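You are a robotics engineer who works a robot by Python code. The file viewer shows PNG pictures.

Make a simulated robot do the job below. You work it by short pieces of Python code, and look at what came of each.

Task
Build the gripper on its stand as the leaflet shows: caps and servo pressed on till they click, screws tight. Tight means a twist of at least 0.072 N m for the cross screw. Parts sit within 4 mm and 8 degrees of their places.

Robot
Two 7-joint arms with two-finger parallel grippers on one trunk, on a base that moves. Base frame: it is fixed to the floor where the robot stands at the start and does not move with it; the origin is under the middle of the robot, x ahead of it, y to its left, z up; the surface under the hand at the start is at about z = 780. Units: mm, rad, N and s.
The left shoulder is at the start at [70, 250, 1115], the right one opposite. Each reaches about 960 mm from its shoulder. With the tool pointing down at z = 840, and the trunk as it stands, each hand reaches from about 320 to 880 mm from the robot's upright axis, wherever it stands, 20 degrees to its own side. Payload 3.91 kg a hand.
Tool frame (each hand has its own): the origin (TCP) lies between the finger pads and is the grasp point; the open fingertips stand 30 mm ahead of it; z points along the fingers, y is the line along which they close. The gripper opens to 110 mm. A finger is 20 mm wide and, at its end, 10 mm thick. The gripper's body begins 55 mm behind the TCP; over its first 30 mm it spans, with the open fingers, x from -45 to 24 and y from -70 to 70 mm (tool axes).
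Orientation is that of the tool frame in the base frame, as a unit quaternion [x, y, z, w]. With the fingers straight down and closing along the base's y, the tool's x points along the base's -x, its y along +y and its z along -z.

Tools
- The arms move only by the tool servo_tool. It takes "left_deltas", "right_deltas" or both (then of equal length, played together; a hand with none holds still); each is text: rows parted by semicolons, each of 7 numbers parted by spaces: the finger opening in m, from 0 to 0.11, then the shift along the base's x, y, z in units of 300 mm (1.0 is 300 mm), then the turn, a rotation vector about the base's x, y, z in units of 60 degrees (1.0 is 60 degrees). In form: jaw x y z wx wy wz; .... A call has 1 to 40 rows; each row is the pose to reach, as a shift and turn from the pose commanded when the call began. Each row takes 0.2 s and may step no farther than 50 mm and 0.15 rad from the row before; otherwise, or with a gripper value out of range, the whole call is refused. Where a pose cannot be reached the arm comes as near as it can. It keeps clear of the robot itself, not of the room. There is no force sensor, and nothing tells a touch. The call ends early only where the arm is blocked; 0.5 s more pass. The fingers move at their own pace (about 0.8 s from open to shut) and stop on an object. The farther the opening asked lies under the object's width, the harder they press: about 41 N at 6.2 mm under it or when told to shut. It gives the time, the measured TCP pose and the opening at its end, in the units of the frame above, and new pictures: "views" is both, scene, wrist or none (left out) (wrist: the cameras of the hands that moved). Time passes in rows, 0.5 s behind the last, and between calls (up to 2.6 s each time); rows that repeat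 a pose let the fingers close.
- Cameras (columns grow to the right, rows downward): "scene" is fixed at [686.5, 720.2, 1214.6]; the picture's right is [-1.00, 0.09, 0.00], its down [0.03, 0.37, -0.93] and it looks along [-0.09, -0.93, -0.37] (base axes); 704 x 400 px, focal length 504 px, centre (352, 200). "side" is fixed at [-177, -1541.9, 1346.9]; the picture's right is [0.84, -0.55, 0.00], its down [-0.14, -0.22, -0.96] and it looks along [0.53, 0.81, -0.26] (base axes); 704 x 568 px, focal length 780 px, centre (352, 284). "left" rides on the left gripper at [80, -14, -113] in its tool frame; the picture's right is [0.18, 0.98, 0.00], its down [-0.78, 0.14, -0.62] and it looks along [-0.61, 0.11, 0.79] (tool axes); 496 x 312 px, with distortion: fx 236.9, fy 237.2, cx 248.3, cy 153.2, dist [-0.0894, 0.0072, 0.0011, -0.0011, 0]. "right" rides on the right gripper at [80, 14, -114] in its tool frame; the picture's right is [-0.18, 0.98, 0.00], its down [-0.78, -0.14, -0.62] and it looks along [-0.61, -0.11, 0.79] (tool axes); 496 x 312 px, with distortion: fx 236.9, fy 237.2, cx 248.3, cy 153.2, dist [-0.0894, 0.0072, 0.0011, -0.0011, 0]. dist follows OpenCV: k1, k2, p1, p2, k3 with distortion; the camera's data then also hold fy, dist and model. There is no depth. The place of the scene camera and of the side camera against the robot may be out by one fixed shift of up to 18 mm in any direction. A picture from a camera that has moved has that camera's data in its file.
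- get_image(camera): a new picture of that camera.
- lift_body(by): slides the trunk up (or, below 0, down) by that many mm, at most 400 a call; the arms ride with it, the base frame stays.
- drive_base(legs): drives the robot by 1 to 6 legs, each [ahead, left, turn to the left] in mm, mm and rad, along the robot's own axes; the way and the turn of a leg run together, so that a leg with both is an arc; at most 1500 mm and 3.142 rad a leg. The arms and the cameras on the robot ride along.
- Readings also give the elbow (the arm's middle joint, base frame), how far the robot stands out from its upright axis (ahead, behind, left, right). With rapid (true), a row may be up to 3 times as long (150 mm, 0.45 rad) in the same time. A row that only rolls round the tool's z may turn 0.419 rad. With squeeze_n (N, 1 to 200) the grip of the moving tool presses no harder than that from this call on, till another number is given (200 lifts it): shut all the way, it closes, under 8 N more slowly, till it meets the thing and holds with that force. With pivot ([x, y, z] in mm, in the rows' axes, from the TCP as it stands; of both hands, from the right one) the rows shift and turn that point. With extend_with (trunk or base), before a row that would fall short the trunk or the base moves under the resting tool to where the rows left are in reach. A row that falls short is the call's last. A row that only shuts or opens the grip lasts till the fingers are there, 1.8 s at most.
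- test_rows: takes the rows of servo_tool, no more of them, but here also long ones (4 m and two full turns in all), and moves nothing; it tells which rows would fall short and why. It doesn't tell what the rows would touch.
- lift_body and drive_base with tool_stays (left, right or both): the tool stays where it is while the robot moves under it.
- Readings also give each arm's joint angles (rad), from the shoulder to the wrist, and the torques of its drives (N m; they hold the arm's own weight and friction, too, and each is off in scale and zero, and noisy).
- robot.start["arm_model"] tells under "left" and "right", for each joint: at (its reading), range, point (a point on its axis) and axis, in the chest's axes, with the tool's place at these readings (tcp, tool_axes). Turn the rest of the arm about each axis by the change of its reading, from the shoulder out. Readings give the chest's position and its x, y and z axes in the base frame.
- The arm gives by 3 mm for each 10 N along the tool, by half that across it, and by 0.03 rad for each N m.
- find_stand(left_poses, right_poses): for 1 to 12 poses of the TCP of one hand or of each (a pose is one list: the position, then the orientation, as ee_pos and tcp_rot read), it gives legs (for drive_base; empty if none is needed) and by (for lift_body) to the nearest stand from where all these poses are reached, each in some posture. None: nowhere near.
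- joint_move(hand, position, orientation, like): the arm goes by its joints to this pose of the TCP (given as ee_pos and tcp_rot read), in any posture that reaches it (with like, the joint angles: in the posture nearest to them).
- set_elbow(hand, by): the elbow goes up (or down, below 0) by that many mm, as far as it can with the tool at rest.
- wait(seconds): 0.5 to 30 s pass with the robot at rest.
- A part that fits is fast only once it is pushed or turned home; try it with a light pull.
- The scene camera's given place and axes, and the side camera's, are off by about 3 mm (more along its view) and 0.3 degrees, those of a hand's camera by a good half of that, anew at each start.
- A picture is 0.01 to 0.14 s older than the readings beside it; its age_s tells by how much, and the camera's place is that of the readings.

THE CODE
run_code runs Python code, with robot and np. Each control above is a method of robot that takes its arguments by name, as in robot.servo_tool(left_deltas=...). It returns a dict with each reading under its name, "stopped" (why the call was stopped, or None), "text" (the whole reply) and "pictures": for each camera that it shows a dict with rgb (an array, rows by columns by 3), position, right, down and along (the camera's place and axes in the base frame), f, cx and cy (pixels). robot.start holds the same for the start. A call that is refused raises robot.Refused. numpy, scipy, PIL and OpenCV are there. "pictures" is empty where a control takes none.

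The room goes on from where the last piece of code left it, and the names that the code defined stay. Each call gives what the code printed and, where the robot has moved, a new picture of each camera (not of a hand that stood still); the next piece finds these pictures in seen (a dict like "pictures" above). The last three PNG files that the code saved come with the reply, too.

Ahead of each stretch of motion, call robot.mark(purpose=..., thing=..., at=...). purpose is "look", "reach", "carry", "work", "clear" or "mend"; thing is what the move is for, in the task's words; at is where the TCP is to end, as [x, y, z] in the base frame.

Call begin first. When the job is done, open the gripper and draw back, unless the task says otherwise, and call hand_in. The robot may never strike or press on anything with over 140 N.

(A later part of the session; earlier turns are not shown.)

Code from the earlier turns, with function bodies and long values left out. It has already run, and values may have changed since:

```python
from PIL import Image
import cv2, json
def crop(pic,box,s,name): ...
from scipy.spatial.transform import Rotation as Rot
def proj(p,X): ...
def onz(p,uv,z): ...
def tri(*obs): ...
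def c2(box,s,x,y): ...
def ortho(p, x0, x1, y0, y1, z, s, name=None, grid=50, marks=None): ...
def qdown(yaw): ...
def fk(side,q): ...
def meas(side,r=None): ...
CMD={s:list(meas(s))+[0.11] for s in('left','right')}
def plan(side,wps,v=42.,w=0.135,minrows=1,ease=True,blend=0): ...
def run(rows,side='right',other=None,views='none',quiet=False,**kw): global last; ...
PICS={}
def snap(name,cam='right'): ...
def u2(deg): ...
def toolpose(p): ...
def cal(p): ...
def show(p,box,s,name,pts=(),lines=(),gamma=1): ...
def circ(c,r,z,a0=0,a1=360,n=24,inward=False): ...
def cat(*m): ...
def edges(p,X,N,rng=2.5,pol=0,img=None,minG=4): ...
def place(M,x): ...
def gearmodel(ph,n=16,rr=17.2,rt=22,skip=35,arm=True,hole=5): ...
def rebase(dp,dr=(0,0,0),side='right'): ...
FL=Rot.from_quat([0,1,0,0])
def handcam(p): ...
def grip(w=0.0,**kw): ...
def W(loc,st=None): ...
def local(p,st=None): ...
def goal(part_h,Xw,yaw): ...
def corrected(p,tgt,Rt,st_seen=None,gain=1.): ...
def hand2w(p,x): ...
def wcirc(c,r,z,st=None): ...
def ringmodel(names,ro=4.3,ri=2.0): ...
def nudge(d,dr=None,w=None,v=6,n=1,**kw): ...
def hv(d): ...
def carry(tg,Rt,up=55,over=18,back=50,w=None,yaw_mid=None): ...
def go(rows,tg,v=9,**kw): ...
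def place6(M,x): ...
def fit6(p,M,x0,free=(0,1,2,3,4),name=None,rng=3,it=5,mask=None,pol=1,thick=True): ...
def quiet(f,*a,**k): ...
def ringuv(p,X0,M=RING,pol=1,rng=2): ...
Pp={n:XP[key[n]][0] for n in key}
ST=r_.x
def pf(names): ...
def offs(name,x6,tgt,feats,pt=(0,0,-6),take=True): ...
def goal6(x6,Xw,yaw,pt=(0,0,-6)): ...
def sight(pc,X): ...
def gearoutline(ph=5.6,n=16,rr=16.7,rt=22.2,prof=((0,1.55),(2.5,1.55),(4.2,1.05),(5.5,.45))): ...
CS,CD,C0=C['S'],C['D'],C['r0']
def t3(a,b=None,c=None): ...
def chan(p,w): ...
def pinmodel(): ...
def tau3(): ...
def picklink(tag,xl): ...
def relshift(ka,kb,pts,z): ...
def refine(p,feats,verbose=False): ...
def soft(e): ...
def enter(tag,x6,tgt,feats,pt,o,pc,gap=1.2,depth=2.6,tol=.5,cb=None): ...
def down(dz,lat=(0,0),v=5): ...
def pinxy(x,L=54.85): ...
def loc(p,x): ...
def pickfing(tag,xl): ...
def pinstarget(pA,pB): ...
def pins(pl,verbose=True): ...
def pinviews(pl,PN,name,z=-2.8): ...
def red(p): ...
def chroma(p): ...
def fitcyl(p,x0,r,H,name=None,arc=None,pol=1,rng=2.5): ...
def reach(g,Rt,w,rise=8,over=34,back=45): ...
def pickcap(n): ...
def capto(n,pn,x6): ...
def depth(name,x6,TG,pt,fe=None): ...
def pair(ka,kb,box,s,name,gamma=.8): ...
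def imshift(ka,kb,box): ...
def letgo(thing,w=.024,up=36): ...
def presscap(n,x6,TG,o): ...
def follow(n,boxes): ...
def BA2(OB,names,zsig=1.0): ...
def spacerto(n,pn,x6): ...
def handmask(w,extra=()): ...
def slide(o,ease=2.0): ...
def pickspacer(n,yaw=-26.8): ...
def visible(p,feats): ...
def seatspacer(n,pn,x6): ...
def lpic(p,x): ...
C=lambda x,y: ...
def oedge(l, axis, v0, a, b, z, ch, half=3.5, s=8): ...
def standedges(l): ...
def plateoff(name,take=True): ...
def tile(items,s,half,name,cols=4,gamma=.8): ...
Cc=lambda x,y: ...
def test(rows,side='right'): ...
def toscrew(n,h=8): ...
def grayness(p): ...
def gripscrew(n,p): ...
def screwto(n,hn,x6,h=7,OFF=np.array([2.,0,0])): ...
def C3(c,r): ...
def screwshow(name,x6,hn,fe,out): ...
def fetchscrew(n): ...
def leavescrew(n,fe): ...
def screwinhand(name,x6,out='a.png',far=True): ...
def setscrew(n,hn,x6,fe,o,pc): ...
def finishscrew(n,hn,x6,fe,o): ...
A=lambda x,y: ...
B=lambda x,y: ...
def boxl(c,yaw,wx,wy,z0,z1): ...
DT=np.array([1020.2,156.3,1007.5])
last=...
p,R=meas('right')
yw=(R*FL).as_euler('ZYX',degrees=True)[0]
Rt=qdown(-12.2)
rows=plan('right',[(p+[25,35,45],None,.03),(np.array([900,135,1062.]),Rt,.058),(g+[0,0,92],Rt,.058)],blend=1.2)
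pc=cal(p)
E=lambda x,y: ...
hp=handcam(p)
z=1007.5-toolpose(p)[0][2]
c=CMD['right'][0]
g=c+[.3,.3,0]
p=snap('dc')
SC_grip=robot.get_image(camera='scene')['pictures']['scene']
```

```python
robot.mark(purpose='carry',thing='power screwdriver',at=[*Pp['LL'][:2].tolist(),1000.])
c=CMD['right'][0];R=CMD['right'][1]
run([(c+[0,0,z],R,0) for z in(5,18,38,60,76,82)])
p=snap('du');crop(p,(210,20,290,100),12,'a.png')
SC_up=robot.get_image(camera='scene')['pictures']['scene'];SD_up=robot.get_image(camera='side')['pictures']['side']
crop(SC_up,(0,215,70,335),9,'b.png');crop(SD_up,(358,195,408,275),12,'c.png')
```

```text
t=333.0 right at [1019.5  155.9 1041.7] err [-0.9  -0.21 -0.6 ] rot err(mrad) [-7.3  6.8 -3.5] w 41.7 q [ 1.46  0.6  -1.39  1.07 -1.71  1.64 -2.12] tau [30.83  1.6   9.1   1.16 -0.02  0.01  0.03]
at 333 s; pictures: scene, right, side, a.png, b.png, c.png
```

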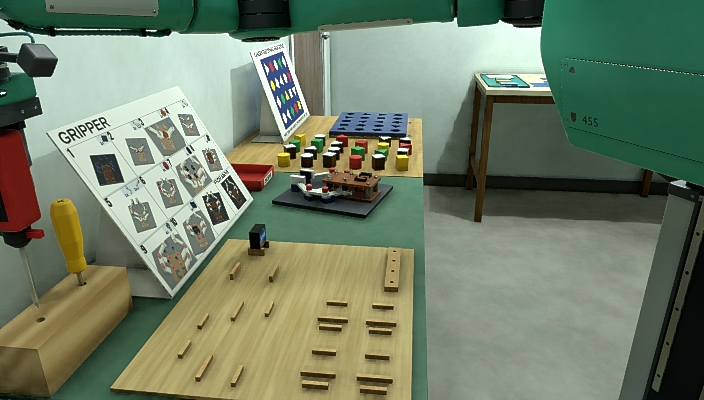

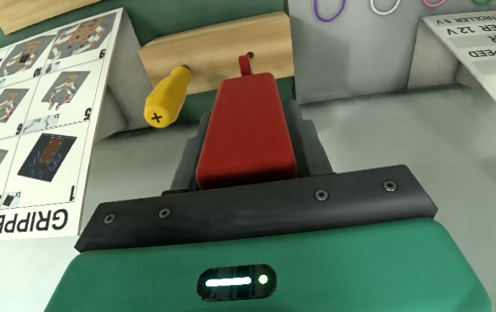

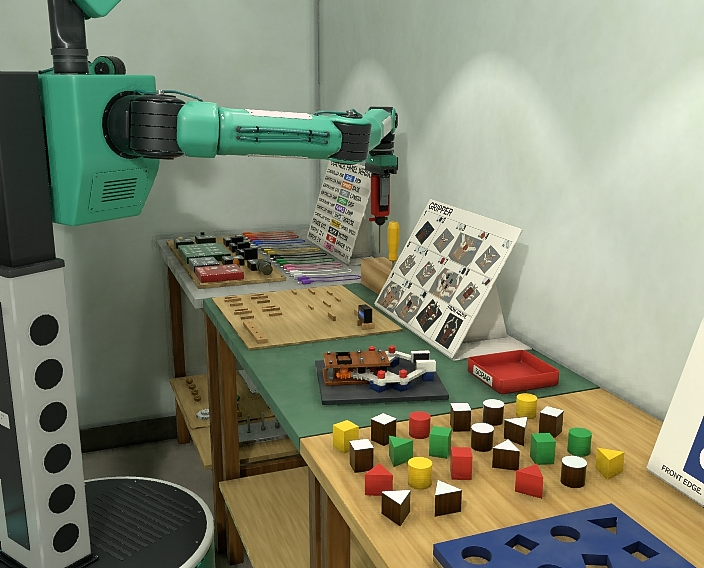

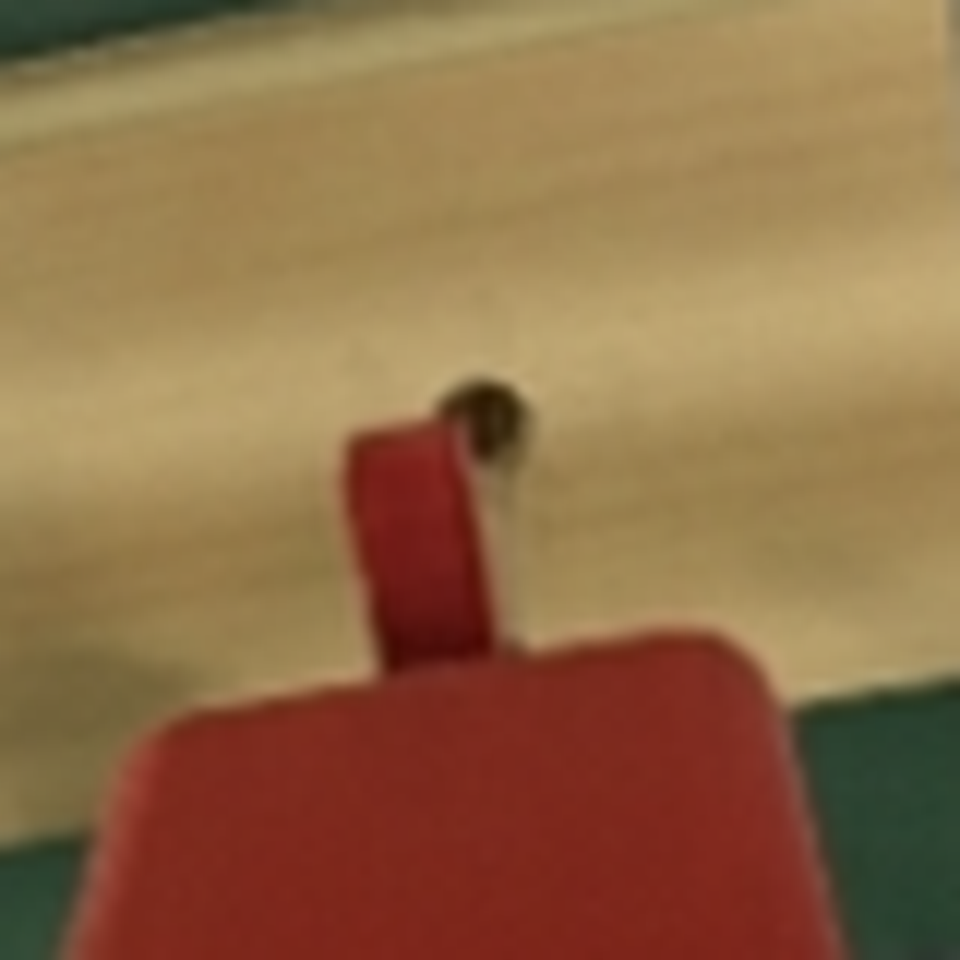

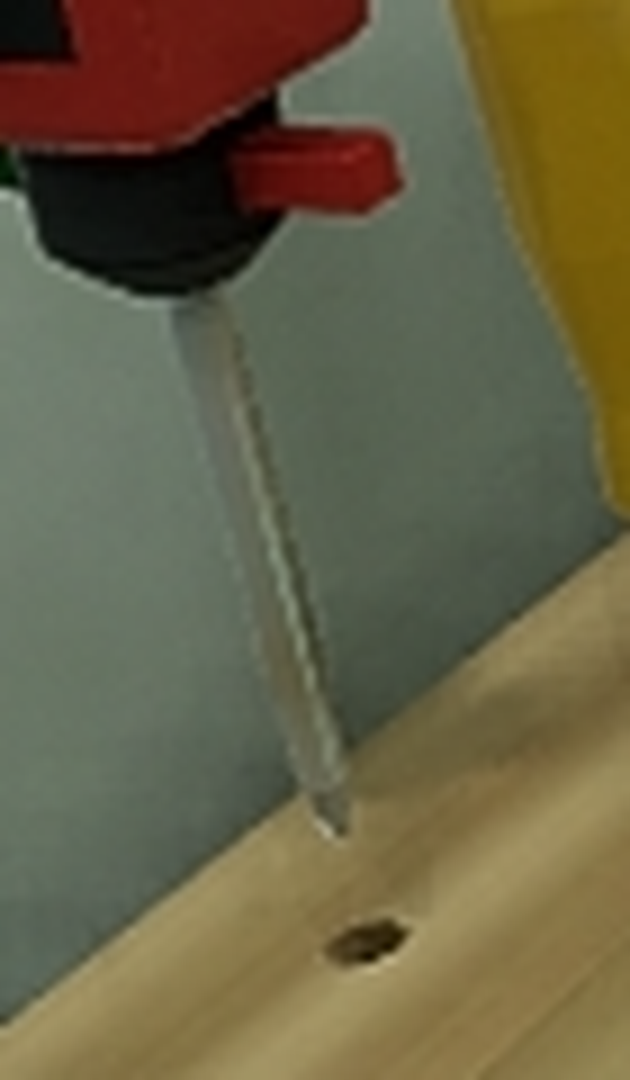

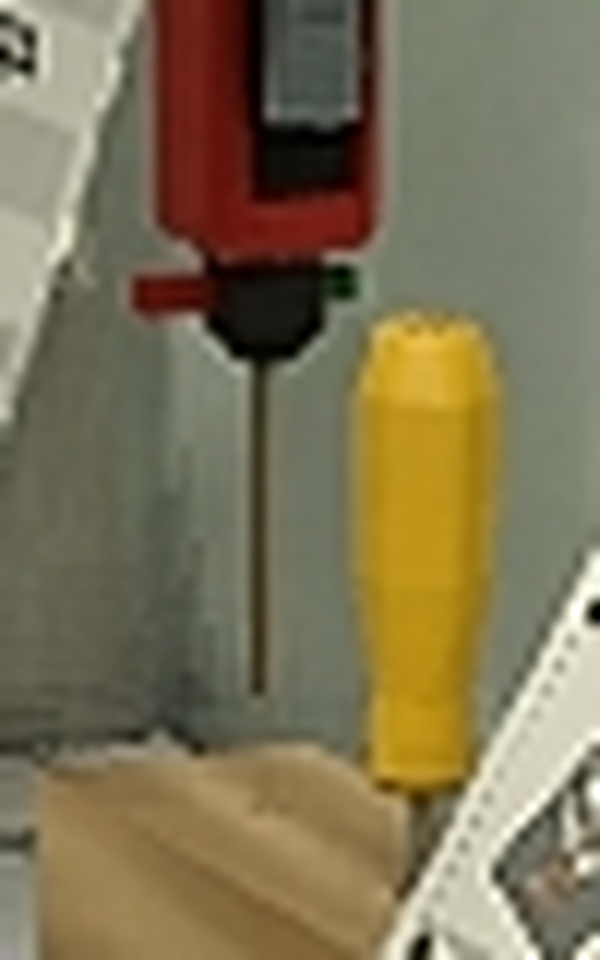

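```python
A2=lambda x,y:c2((0,215),9,x,y);B2=lambda x,y:c2((358,195),12,x,y);E2=lambda x,y:c2((210,20),12,x,y)
pc=cal(p);t,R=toolpose(p);Rh=R*FL;print('tcp',t)
hole,e=tri((CS,A2(366,941)),(pc,E2(484,420)));print('hole',hole,e)
for obs in([(CS,A2(337,838)),(CD,B2(259,712))],[(CS,A2(337,838)),(pc,E2(470,445))]):
    X,e=tri(*obs);print(X,e,'in hand',Rh.inv().apply(X-t))
X,e=tri((CS,A2(200,300)),(CD,B2(261,362)));print('shaft top',X,e,Rh.inv().apply(X-t))
hp=handcam(p);TIP=np.array([0,.6,-171.])
show(hp,(232,45,262,80),28,'a.png',lines=[(C3(TIP,1),(0,255,0)),(C3(TIP+[0,0,8],3),(0,255,255)),(C3(TIP+[0,0,40],3),(0,255,255))])
print('slide end',onz(hp,E2(348,437),-74.5),onz(hp,E2(448,420),-74.5),' at grip',onz(handcam(PICS['dc']),c2((150,0),6,533,340),-74.5),onz(handcam(PICS['dc']),c2((150,0),6,590,330),-74.5))
```

```text
tcp [1020.54  156.14 1041.2 ]
hole [1020.72  155.78  851.96] [0.05, 0.04]
[1019.69  158.64  871.64] [1.12, 0.49] in hand [  -0.4     3.44 -169.54]
[1019.45  155.82  868.77] [1.12, 1.01] in hand [  -0.02    0.65 -172.44]
shaft top [1018.93  157.94  952.8 ] [1.18, 0.49] [ -1.46   2.02 -88.4 ]
slide end [-29.83  -2.99 -74.5 ] [-29.73   3.56 -74.5 ]  at grip [-29.66  -3.15 -74.5 ] [-29.59   4.31 -74.5 ]
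at 333 s; pictures: a.png
```

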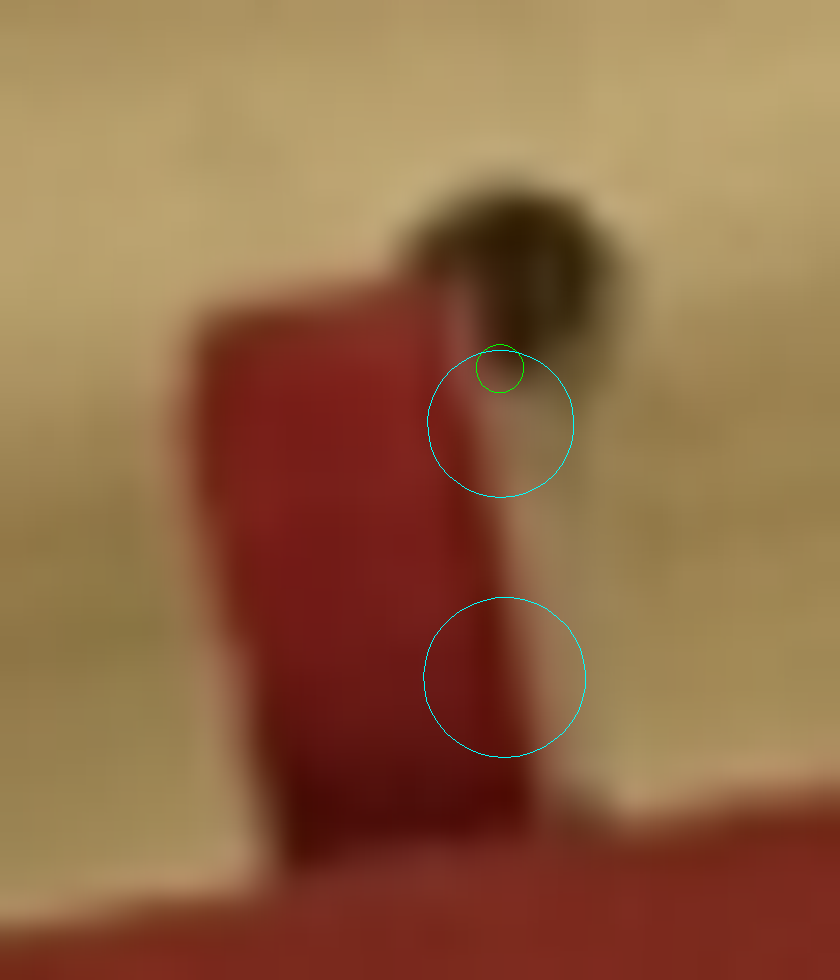

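```python
TIP=np.array([-.3,.7,-171.5]);YW=-35
HD={k:v+[0,0,13.] for k,v in Pp.items()}
def drvgoal(X,yaw=None):
    Rt=qdown(YW if yaw is None else yaw);return np.array(X)-(Rt*FL).apply(TIP),Rt
tg,Rt=drvgoal(HD['LL']+[0,0,8])
robot.mark(purpose='carry',thing='power screwdriver',at=(tg-[0,0,10]).tolist())
c=CMD['right'][0]
rows=plan('right',[(np.array([880,140,1050.]),qdown(-15),0),(np.array([665,-330,1048.]),Rt,0),(tg+[0,0,14],Rt,0)],blend=1.0,v=40)
test(rows+[(tg,Rt,0)])
go(rows,tg,v=7)
p=snap('LL_s');crop(p,(190,0,310,100),10,'a.png')
ps=robot.get_image(camera='scene')['pictures']['scene'];pd_=robot.get_image(camera='side')['pictures']['side']
crop(ps,(310,150,385,205),12,'b.png'); crop(pd_,(340,325,410,380),12,'c.png')
```

```text
every row is in reach
t=338.5 right at [ 637.1 -393.8 1018.5] err [ 1.21  0.62 -1.08] rot err(mrad) [-0.7  4.4  1.5] w 41.7 q [ 1.34  2.18 -1.59  1.94 -1.52  1.33 -2.44] tau [-4.54  5.3  10.02 -0.99 -0.06 -0.05 -0.01]
at 339 s; pictures: scene, right, side, a.png, b.png, c.png
```

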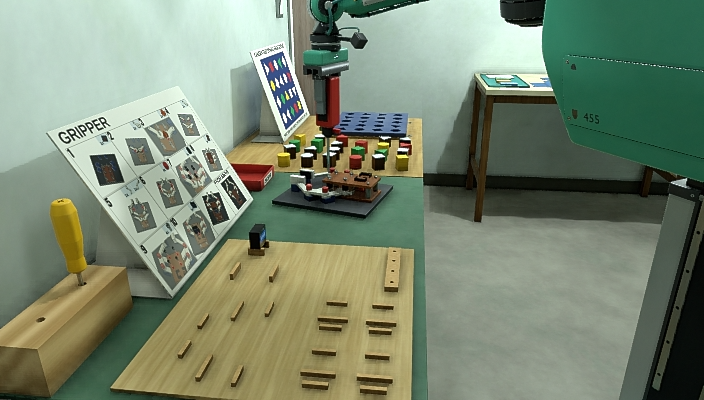

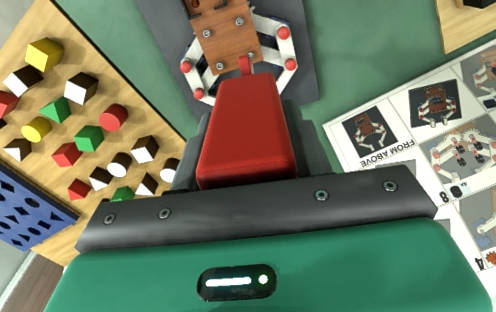

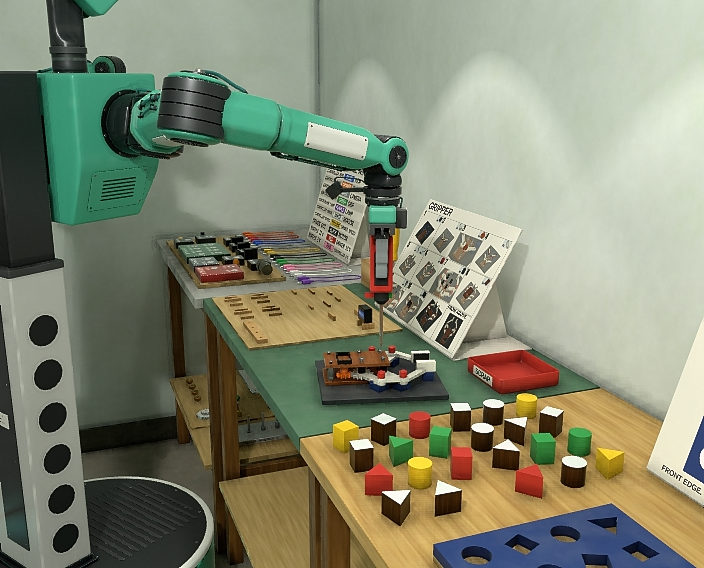

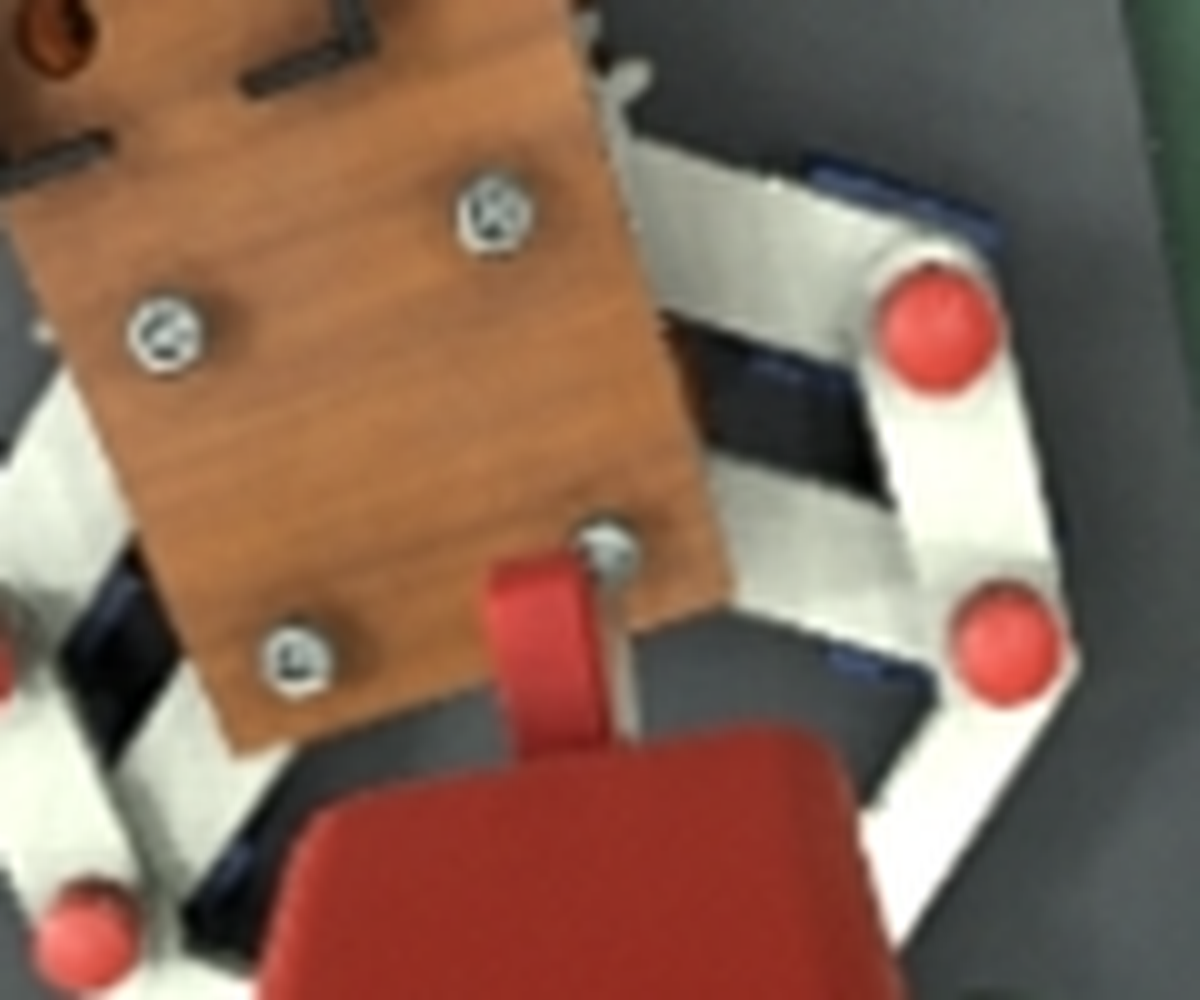

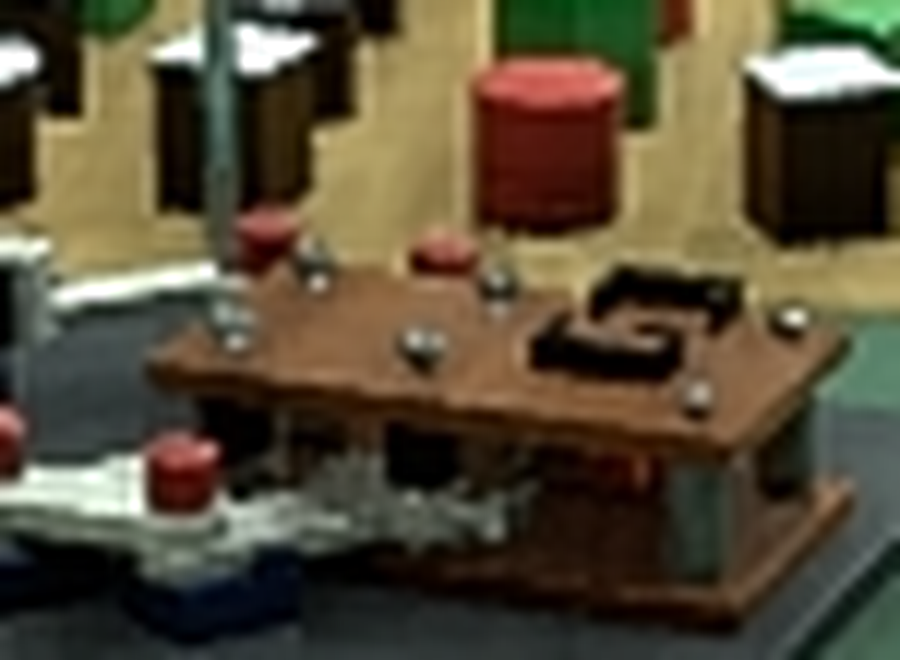

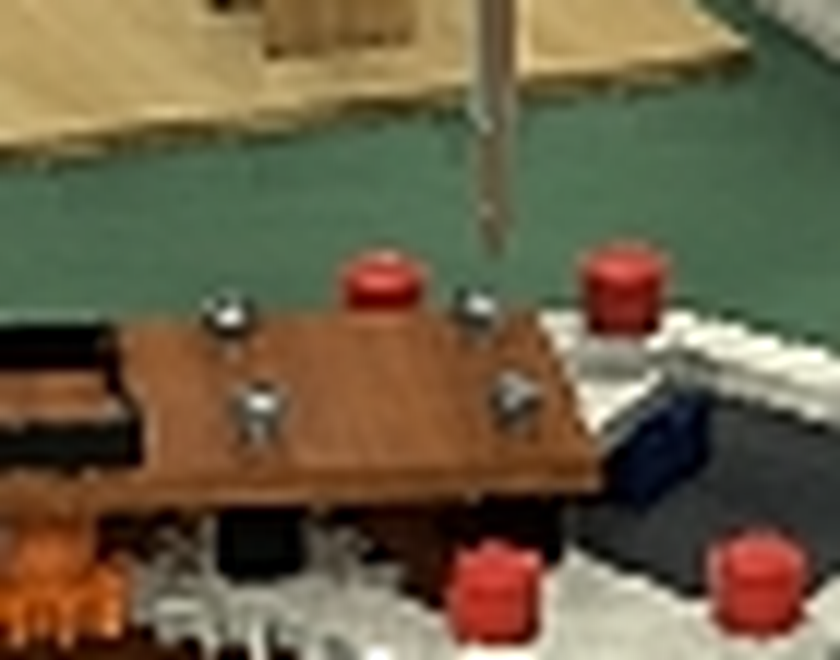

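```python
HDM=circ((0,0),4.2,0);CPM=circ((0,0),6.4,0)
def redness(p):
    q=dict(p);a=p['rgb'].astype(np.float32);q['g']=a[...,0]-.5*(a[...,1]+a[...,2]);return q
def centroid(pc,X,r,img,sign=1):
    # centre of a blob near X in a horizontal plane
    s=4;X=np.array(X,float)
    for it in range(3):
        a=np.array(ortho(pc,X[0]-r,X[0]+r,X[1]-r,X[1]+r,X[2],s,grid=0)).astype(float);g=sign*img(a)
        n_=g.shape[0];yy,xx=np.meshgrid(r-(np.arange(g.shape[1])+.5)/s,r-(np.arange(n_)+.5)/s);rr=np.hypot(xx,yy)
        lo=np.median(g[(rr>r-1.2)&(rr<r)]);hi=np.median(g[rr<r*.35]);w=np.clip(((g-lo)/(hi-lo)-.25)/.5,0,1)*(rr<r)
        X[:2]+=[(w*xx).sum()/w.sum(),(w*yy).sum()/w.sum()]
    return X
GY=lambda a:(a[...,2]-a[...,0])/(a[...,2]+a[...,0]+10)
Rs=Rot.from_euler('z',ST[3],degrees=True)
HZ={k:13. for k in Pp}
def drvoff(name,k,take=True,out='a.png'):
    p=snap(name) if take else PICS[name];pc=cal(p);t,R=toolpose(p);d=[]
    for j in Pp:
        X=Pp[j]+[0,0,HZ[j]-1.2];uv=proj(pc,X)[0]
        if j!=k and uv[1]>7 and not DM[int(uv[1]),int(uv[0])]:
            d.append(centroid(pc,X,7.5,GY)-X)
    d=np.array(d);sh=d.mean(0)
    tip=t+(R*FL).apply(TIP)-sh;o=tip-Pp[k]-[0,0,13]
    print(name,'shifts',d[:,:2].round(2).tolist(),'tip-head',o,'local',Rs.inv().apply(o),'cmd-act',p['cmd'][0]-t,'tilt mrad',(R*p['cmd'][1].inv()).as_rotvec()[:2]*1000)
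    tp=t+(R*FL).apply(TIP)
    show(pc,(232,42,268,78),22,out,lines=[(C3(tp,.7),(0,255,0)),(C3(tp+[0,0,8],3),(0,255,255)),(C3(Pp[k]+sh+[0,0,HZ[k]],4.1),(255,255,0))])
    return o
DM=np.zeros((312,496),np.uint8);cv2.fillPoly(DM,[np.array([[239,56],[253,54],[254,74],[272,72],[330,180],[170,200],[222,79],[241,76]])],1);DM=cv2.dilate(DM,np.ones((11,11),np.uint8))
o=drvoff('LL_s','LL',False)
def jac(r=None):
    r=r or last;q=np.array(r['right_joint angles']);Rb=np.array(r['chest axes']).T;J=np.zeros((3,7))
    def tipof(q):
        p_,R_,_=fk('right',q);return Rb@(p_+R_@np.array([0,0,171.]))
    for i in range(7):
        dq=np.zeros(7);dq[i]=1e-4;J[:,i]=(tipof(q+dq)-tipof(q))/1e-4/1000
    return J
print(jac().round(3))
```

```text
LL_s shifts [[0.6, -0.03], [0.73, 0.32], [0.81, 0.05]] tip-head [-0.39 -0.67  6.99] local [-0.04 -0.78  6.99] cmd-act [-1.17  0.46  1.01] tilt mrad [-0.57  4.9 ]
[[ 0.38 -0.34  0.43 -0.04 -0.03 -0.36  0.  ]
 [ 0.14 -0.36 -0.06  0.45  0.35 -0.03 -0.  ]
 [ 0.13  0.1   0.36 -0.02 -0.    0.   -0.  ]]
at 339 s; pictures: a.png
```

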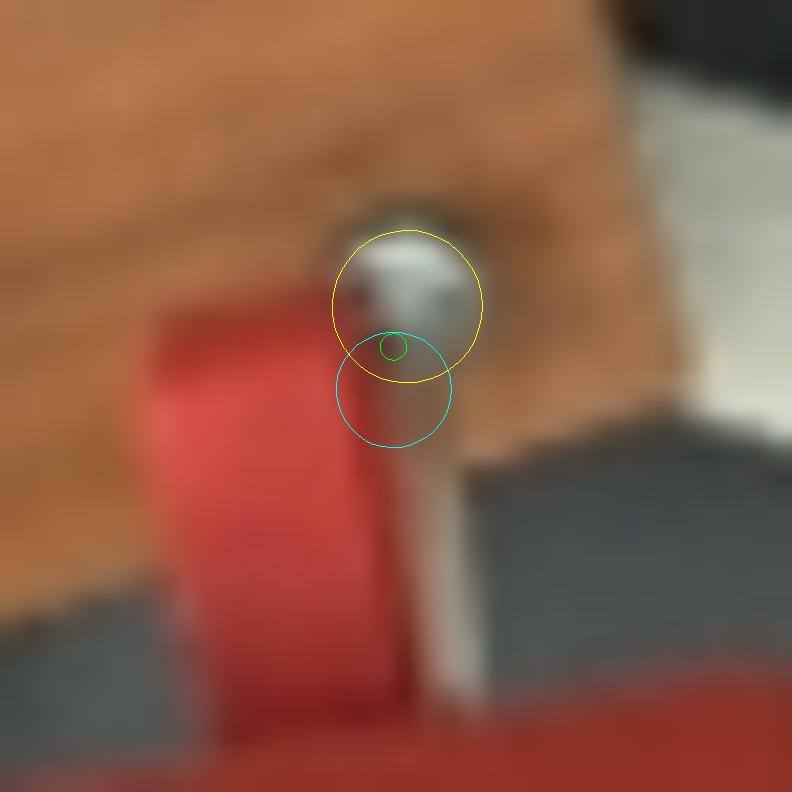

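```python
def avg(cam,n=6):
    a=np.mean([robot.get_image(camera=cam)['pictures'][cam]['rgb'] for i in range(n)],0)
    q=dict(CS if cam=='scene' else CD);q.pop('g',None);q['rgb']=a.round().astype(np.uint8);return q
qs,qd=avg('scene'),avg('side')
t,R=toolpose(p);tp=t+(R*FL).apply(TIP)-[.7,.1,0];ax=np.array([tp,tp+(R*FL).apply([0,0,85])])
L=[(ax,(0,255,0))]+[(C3(Pp[k]+[0,0,z],4.1),(255,255,0)) for k in Pp for z in(13,)]
show(qs,(316,128,362,188),18,'a.png',lines=L);show(qd,(352,298,398,368),16,'b.png',lines=L)
```

```text
at 339 s; pictures: a.png, b.png
```

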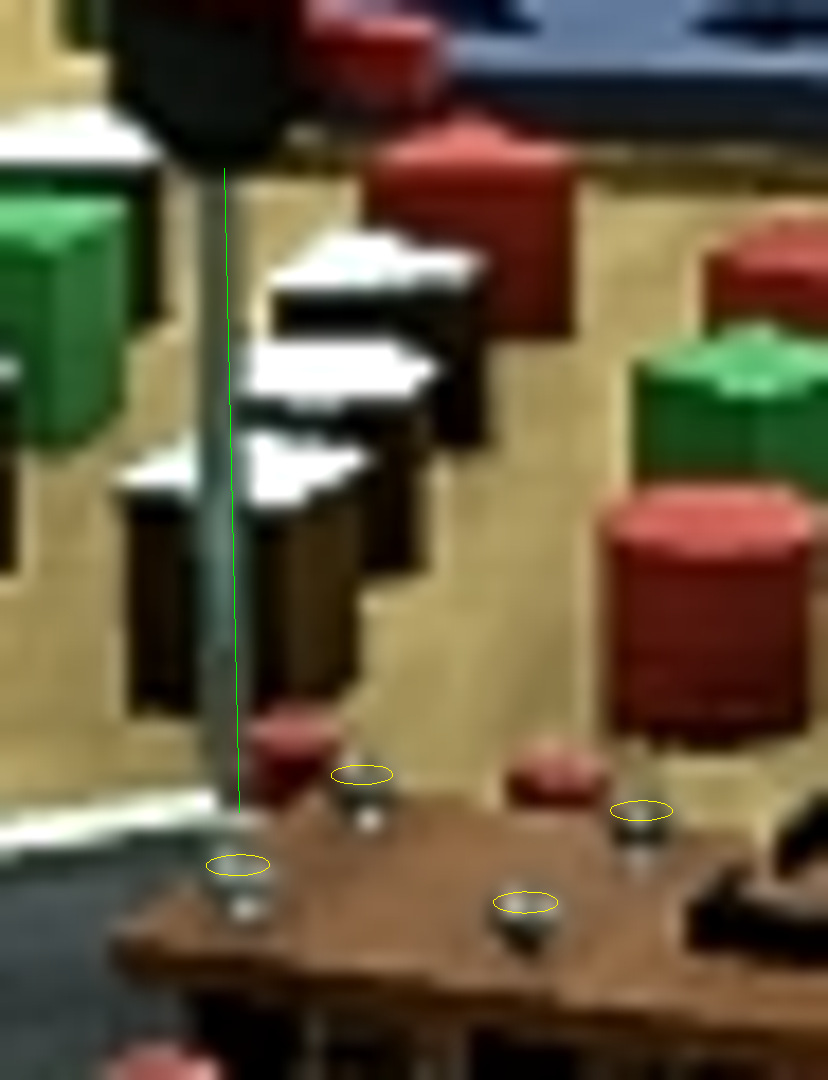

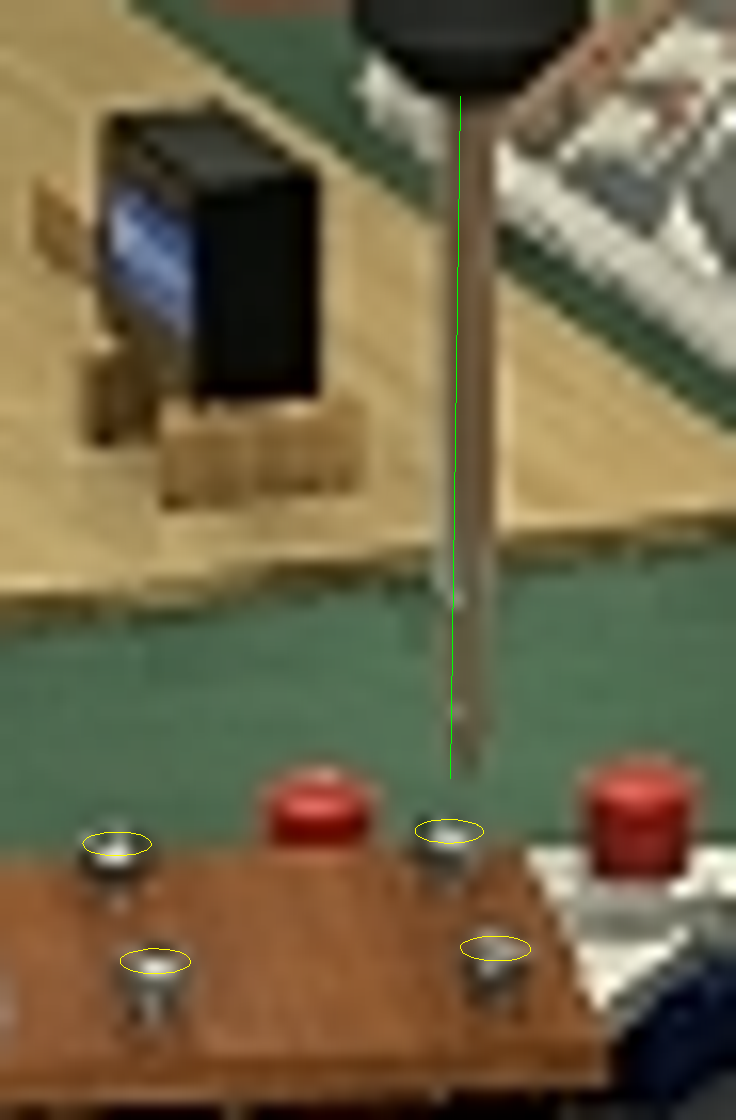

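```python
TIP=np.array([1.4,.7,-171.5]);o=drvoff('LL_s','LL',False)
def fixedshow(k,a='b.png',b='c.png'):
    qs,qd=avg('scene',3),avg('side',3);t,R=meas('right');X=Pp[k]
    L=[(np.array([X+[0,0,15],X+[0,0,60]]),(0,255,0))]+[(C3(Pp[j]+[0,0,HZ[j]],4.1),(255,255,0)) for j in Pp]
    show(qs,(320,155,362,188),18,a,lines=L);show(qd,(352,332,392,368),18,b,lines=L);return qs,qd
c=CMD['right'][0];R=CMD['right'][1];e=soft(-o);dz=o[2]-.5
run([(c+[e[0],e[1],-dz*f],R,0) for f in(.35,.75,1)])
o=drvoff('LL_a','LL');tau0=np.array(last['right_joint torques']);fixedshow('LL');
```

```text
LL_s shifts [[0.6, -0.03], [0.73, 0.32], [0.81, 0.05]] tip-head [ 1.   -1.65  6.98] local [ 1.64 -1.01  6.98] cmd-act [-1.17  0.46  1.01] tilt mrad [-0.57  4.9 ]
t=339.6 right at [ 635.8 -392.8 1013.6] err [0.71 0.31 0.5 ] rot err(mrad) [-0.7  4.4  1.5] w 41.7 q [ 1.34  2.18 -1.61  1.94 -1.53  1.31 -2.43] tau [-4.45  5.57 10.08 -0.99 -0.11 -0.03  0.01]
LL_a shifts [[0.29, 0.32], [0.17, 0.82], [0.51, 0.52]] tip-head [0.1  0.37 1.01] local [-0.08  0.38  1.01] cmd-act [-0.6  -0.56  0.5 ] tilt mrad [0.18 4.48]
at 340 s; pictures: scene, right, side, a.png, b.png, c.png
```

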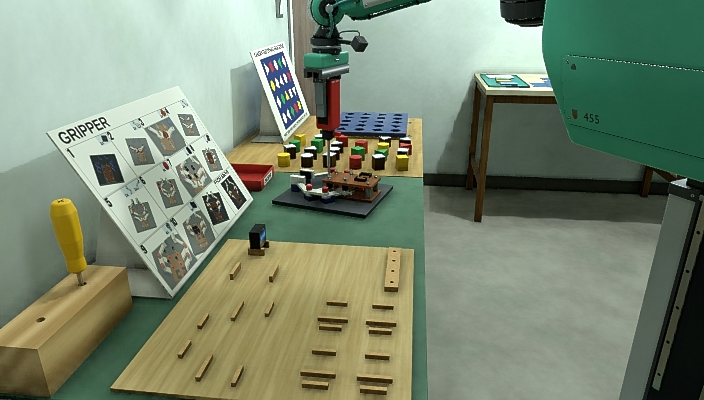

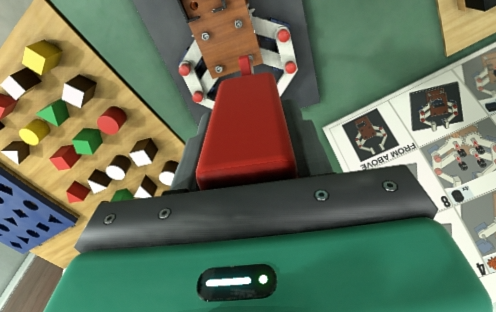

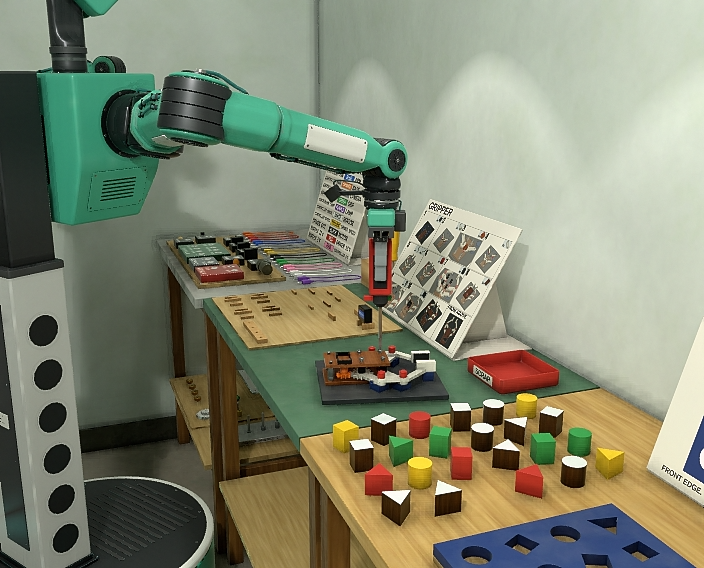

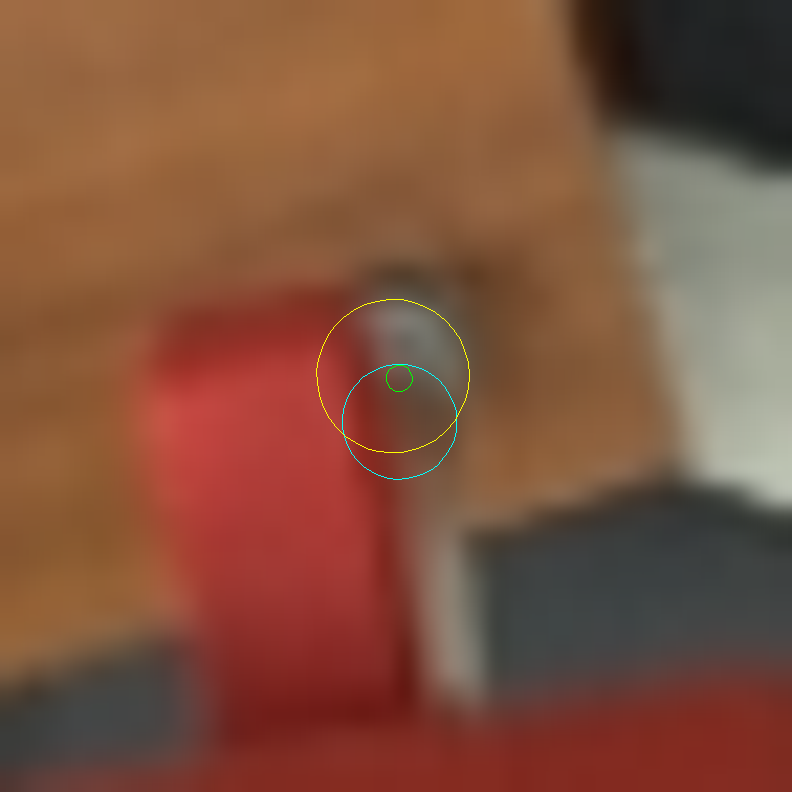

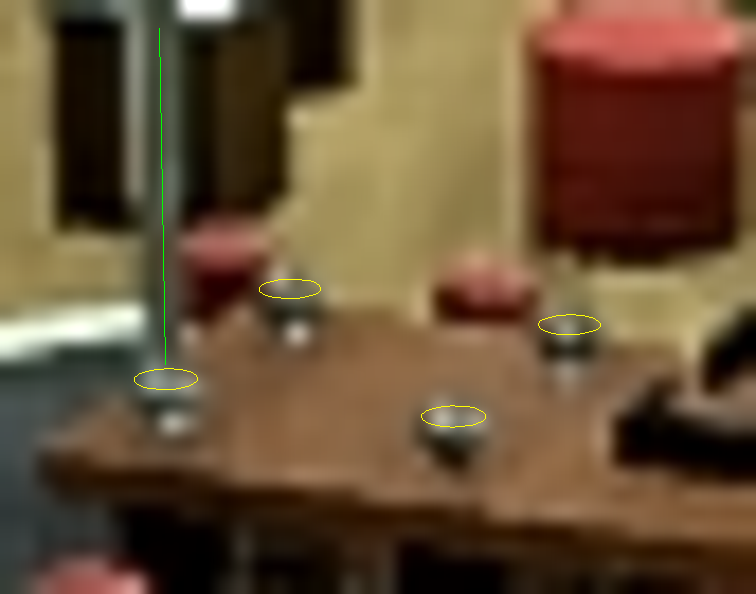

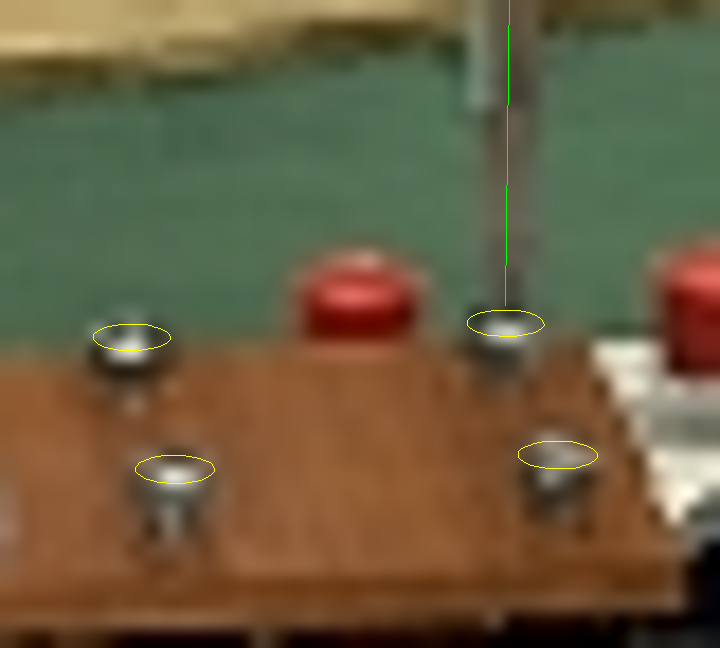

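```python
def force(r=None):
    r=r or last;J=jac(r);d=np.array(r['right_joint torques'])-tau0;w=1/np.array([.5,.5,.3,.4,.1,.1])
    F=np.linalg.lstsq((-J.T[:6])*w[:,None],d[:6]*w,rcond=None)[0];return F
def state(k,tag=''):
    t,R=meas('right');tip=t+(R*FL).apply(TIP)-Pp[k]
    print('%s t=%.1f tip z %.1f (cmd %.1f) xy'%(tag,last['time_s'],tip[2],CMD['right'][0][2]+TIP[2]-Pp[k][2]),tip[:2].round(1),'F',force().round(1),'tau7',last['right_joint torques'][6],'yaw err %.1f'%((R*CMD['right'][1].inv()).as_rotvec()[2]*1000),'w',last['right_gripper_width'])
    return tip
def hold(s):
    global last
    last=robot.wait(seconds=s)
robot.mark(purpose='work',thing='screw',at=(CMD['right'][0]-[0,0,7]).tolist())
c=CMD['right'][0];R=CMD['right'][1]
run([(c+[0,-.1,-d],R,0) for d in(1.5,3,4.5,6,7.2)],quiet=True);state('LL')
for i in range(2): hold(.5);state('LL')
p=snap('LL_p');crop(p,(225,35,275,85),14,'a.png');fixedshow('LL');
```

```text
t=340.8 tip z 11.2 (cmd 7.3) xy [-0.4  1.6] F [-0.4 -0.2 13.8] tau7 0.01 yaw err 1.5 w 41.7
 t=341.4 tip z 10.7 (cmd 7.3) xy [-0.4  1.4] F [-0.3 -0.5 11.3] tau7 -0.04 yaw err 1.5 w 41.7
 t=341.9 tip z 10.6 (cmd 7.3) xy [0.3 0.5] F [-0.3 -0.5 10.2] tau7 -0.01 yaw err 1.5 w 41.7
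at 342 s; pictures: scene, right, side, a.png, b.png, c.png
```

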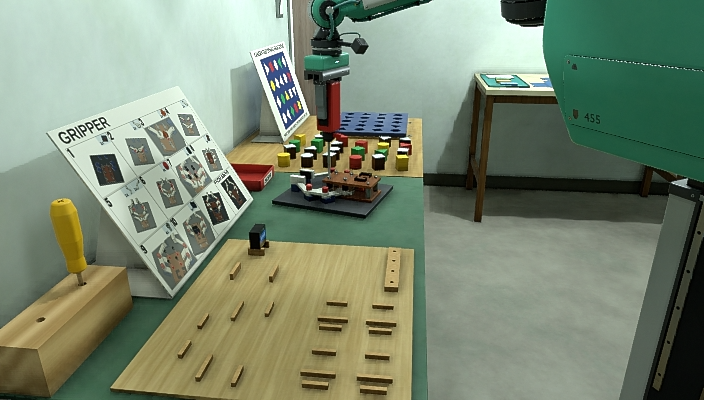

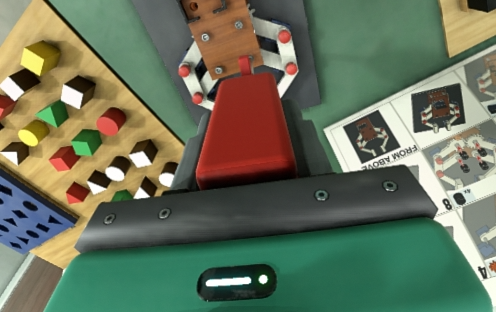

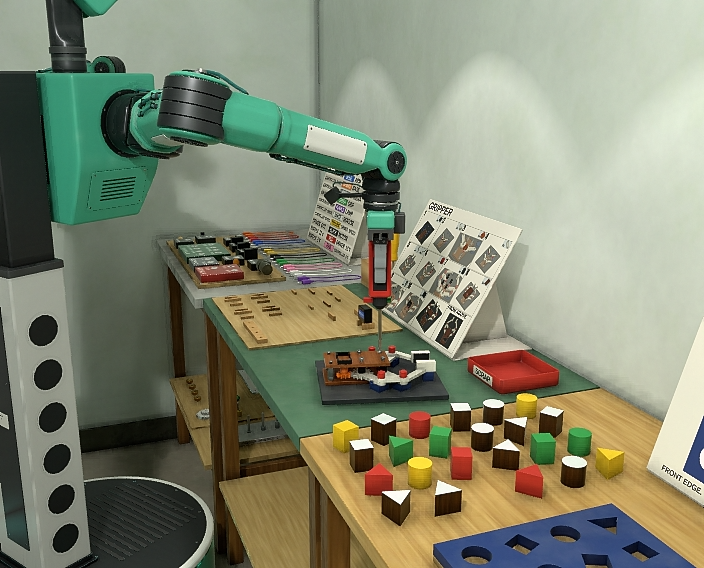

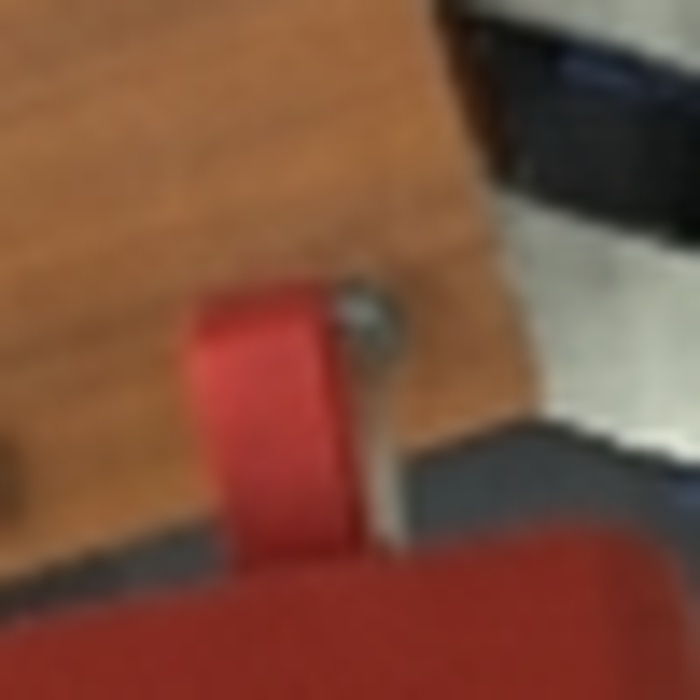

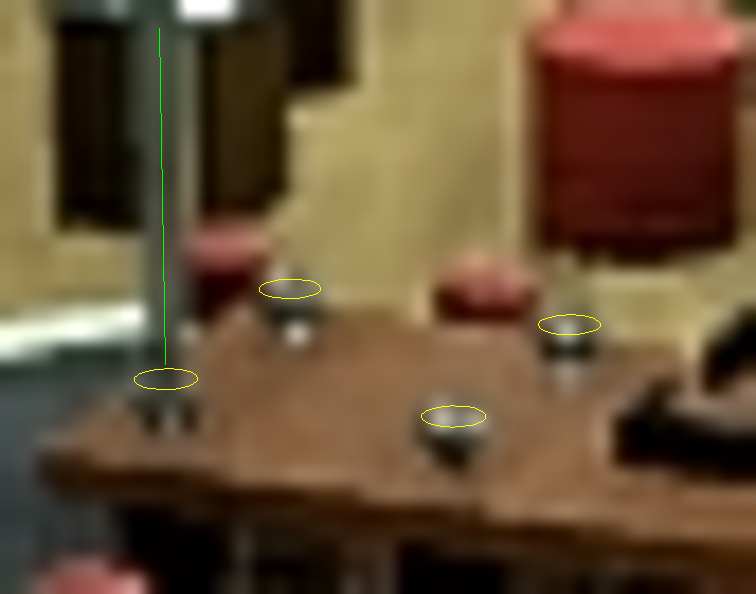

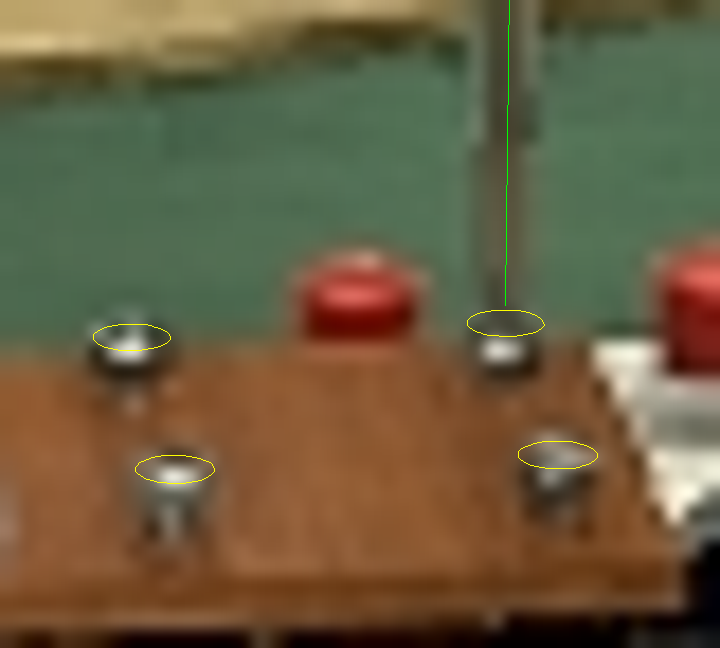

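```python
c=CMD['right'][0];R=CMD['right'][1]
run([(c+[0,0,-d],R,0) for d in(1.4,2.8,4)],quiet=True);state('LL')
SH_=[]
for i in range(3):
    hold(.5);state('LL');SH_.append(robot.get_image(camera='side')['pictures']['side'])
ims=[Image.fromarray(q['rgb']).crop((368,295,392,362)).resize((24*14,67*14),Image.BICUBIC) for q in SH_]
im=Image.new('RGB',(24*14*3,67*14));[im.paste(a,(i*24*14,0)) for i,a in enumerate(ims)];im.save('a.png')
fixedshow('LL');
```

```text
t=345.7 tip z 9.1 (cmd 3.3) xy [0.5 0.5] F [-0.6 -0.4 16.3] tau7 0.02 yaw err 1.5 w 41.7
 t=346.3 tip z 7.2 (cmd 3.3) xy [-0.  -0.6] F [ 0.4 -1.  10.8] tau7 0.06 yaw err 3.4 w 41.7
 t=346.9 tip z 7.2 (cmd 3.3) xy [-0.1 -0.2] F [ 0.1 -0.7 11.4] tau7 0.56 yaw err 18.0 w 41.7
 t=347.4 tip z 7.2 (cmd 3.3) xy [-0.3 -0.2] F [-0.1 -1.1 11.1] tau7 0.71 yaw err 22.4 w 41.7
at 347 s; pictures: scene, side, a.png, b.png, c.png
```

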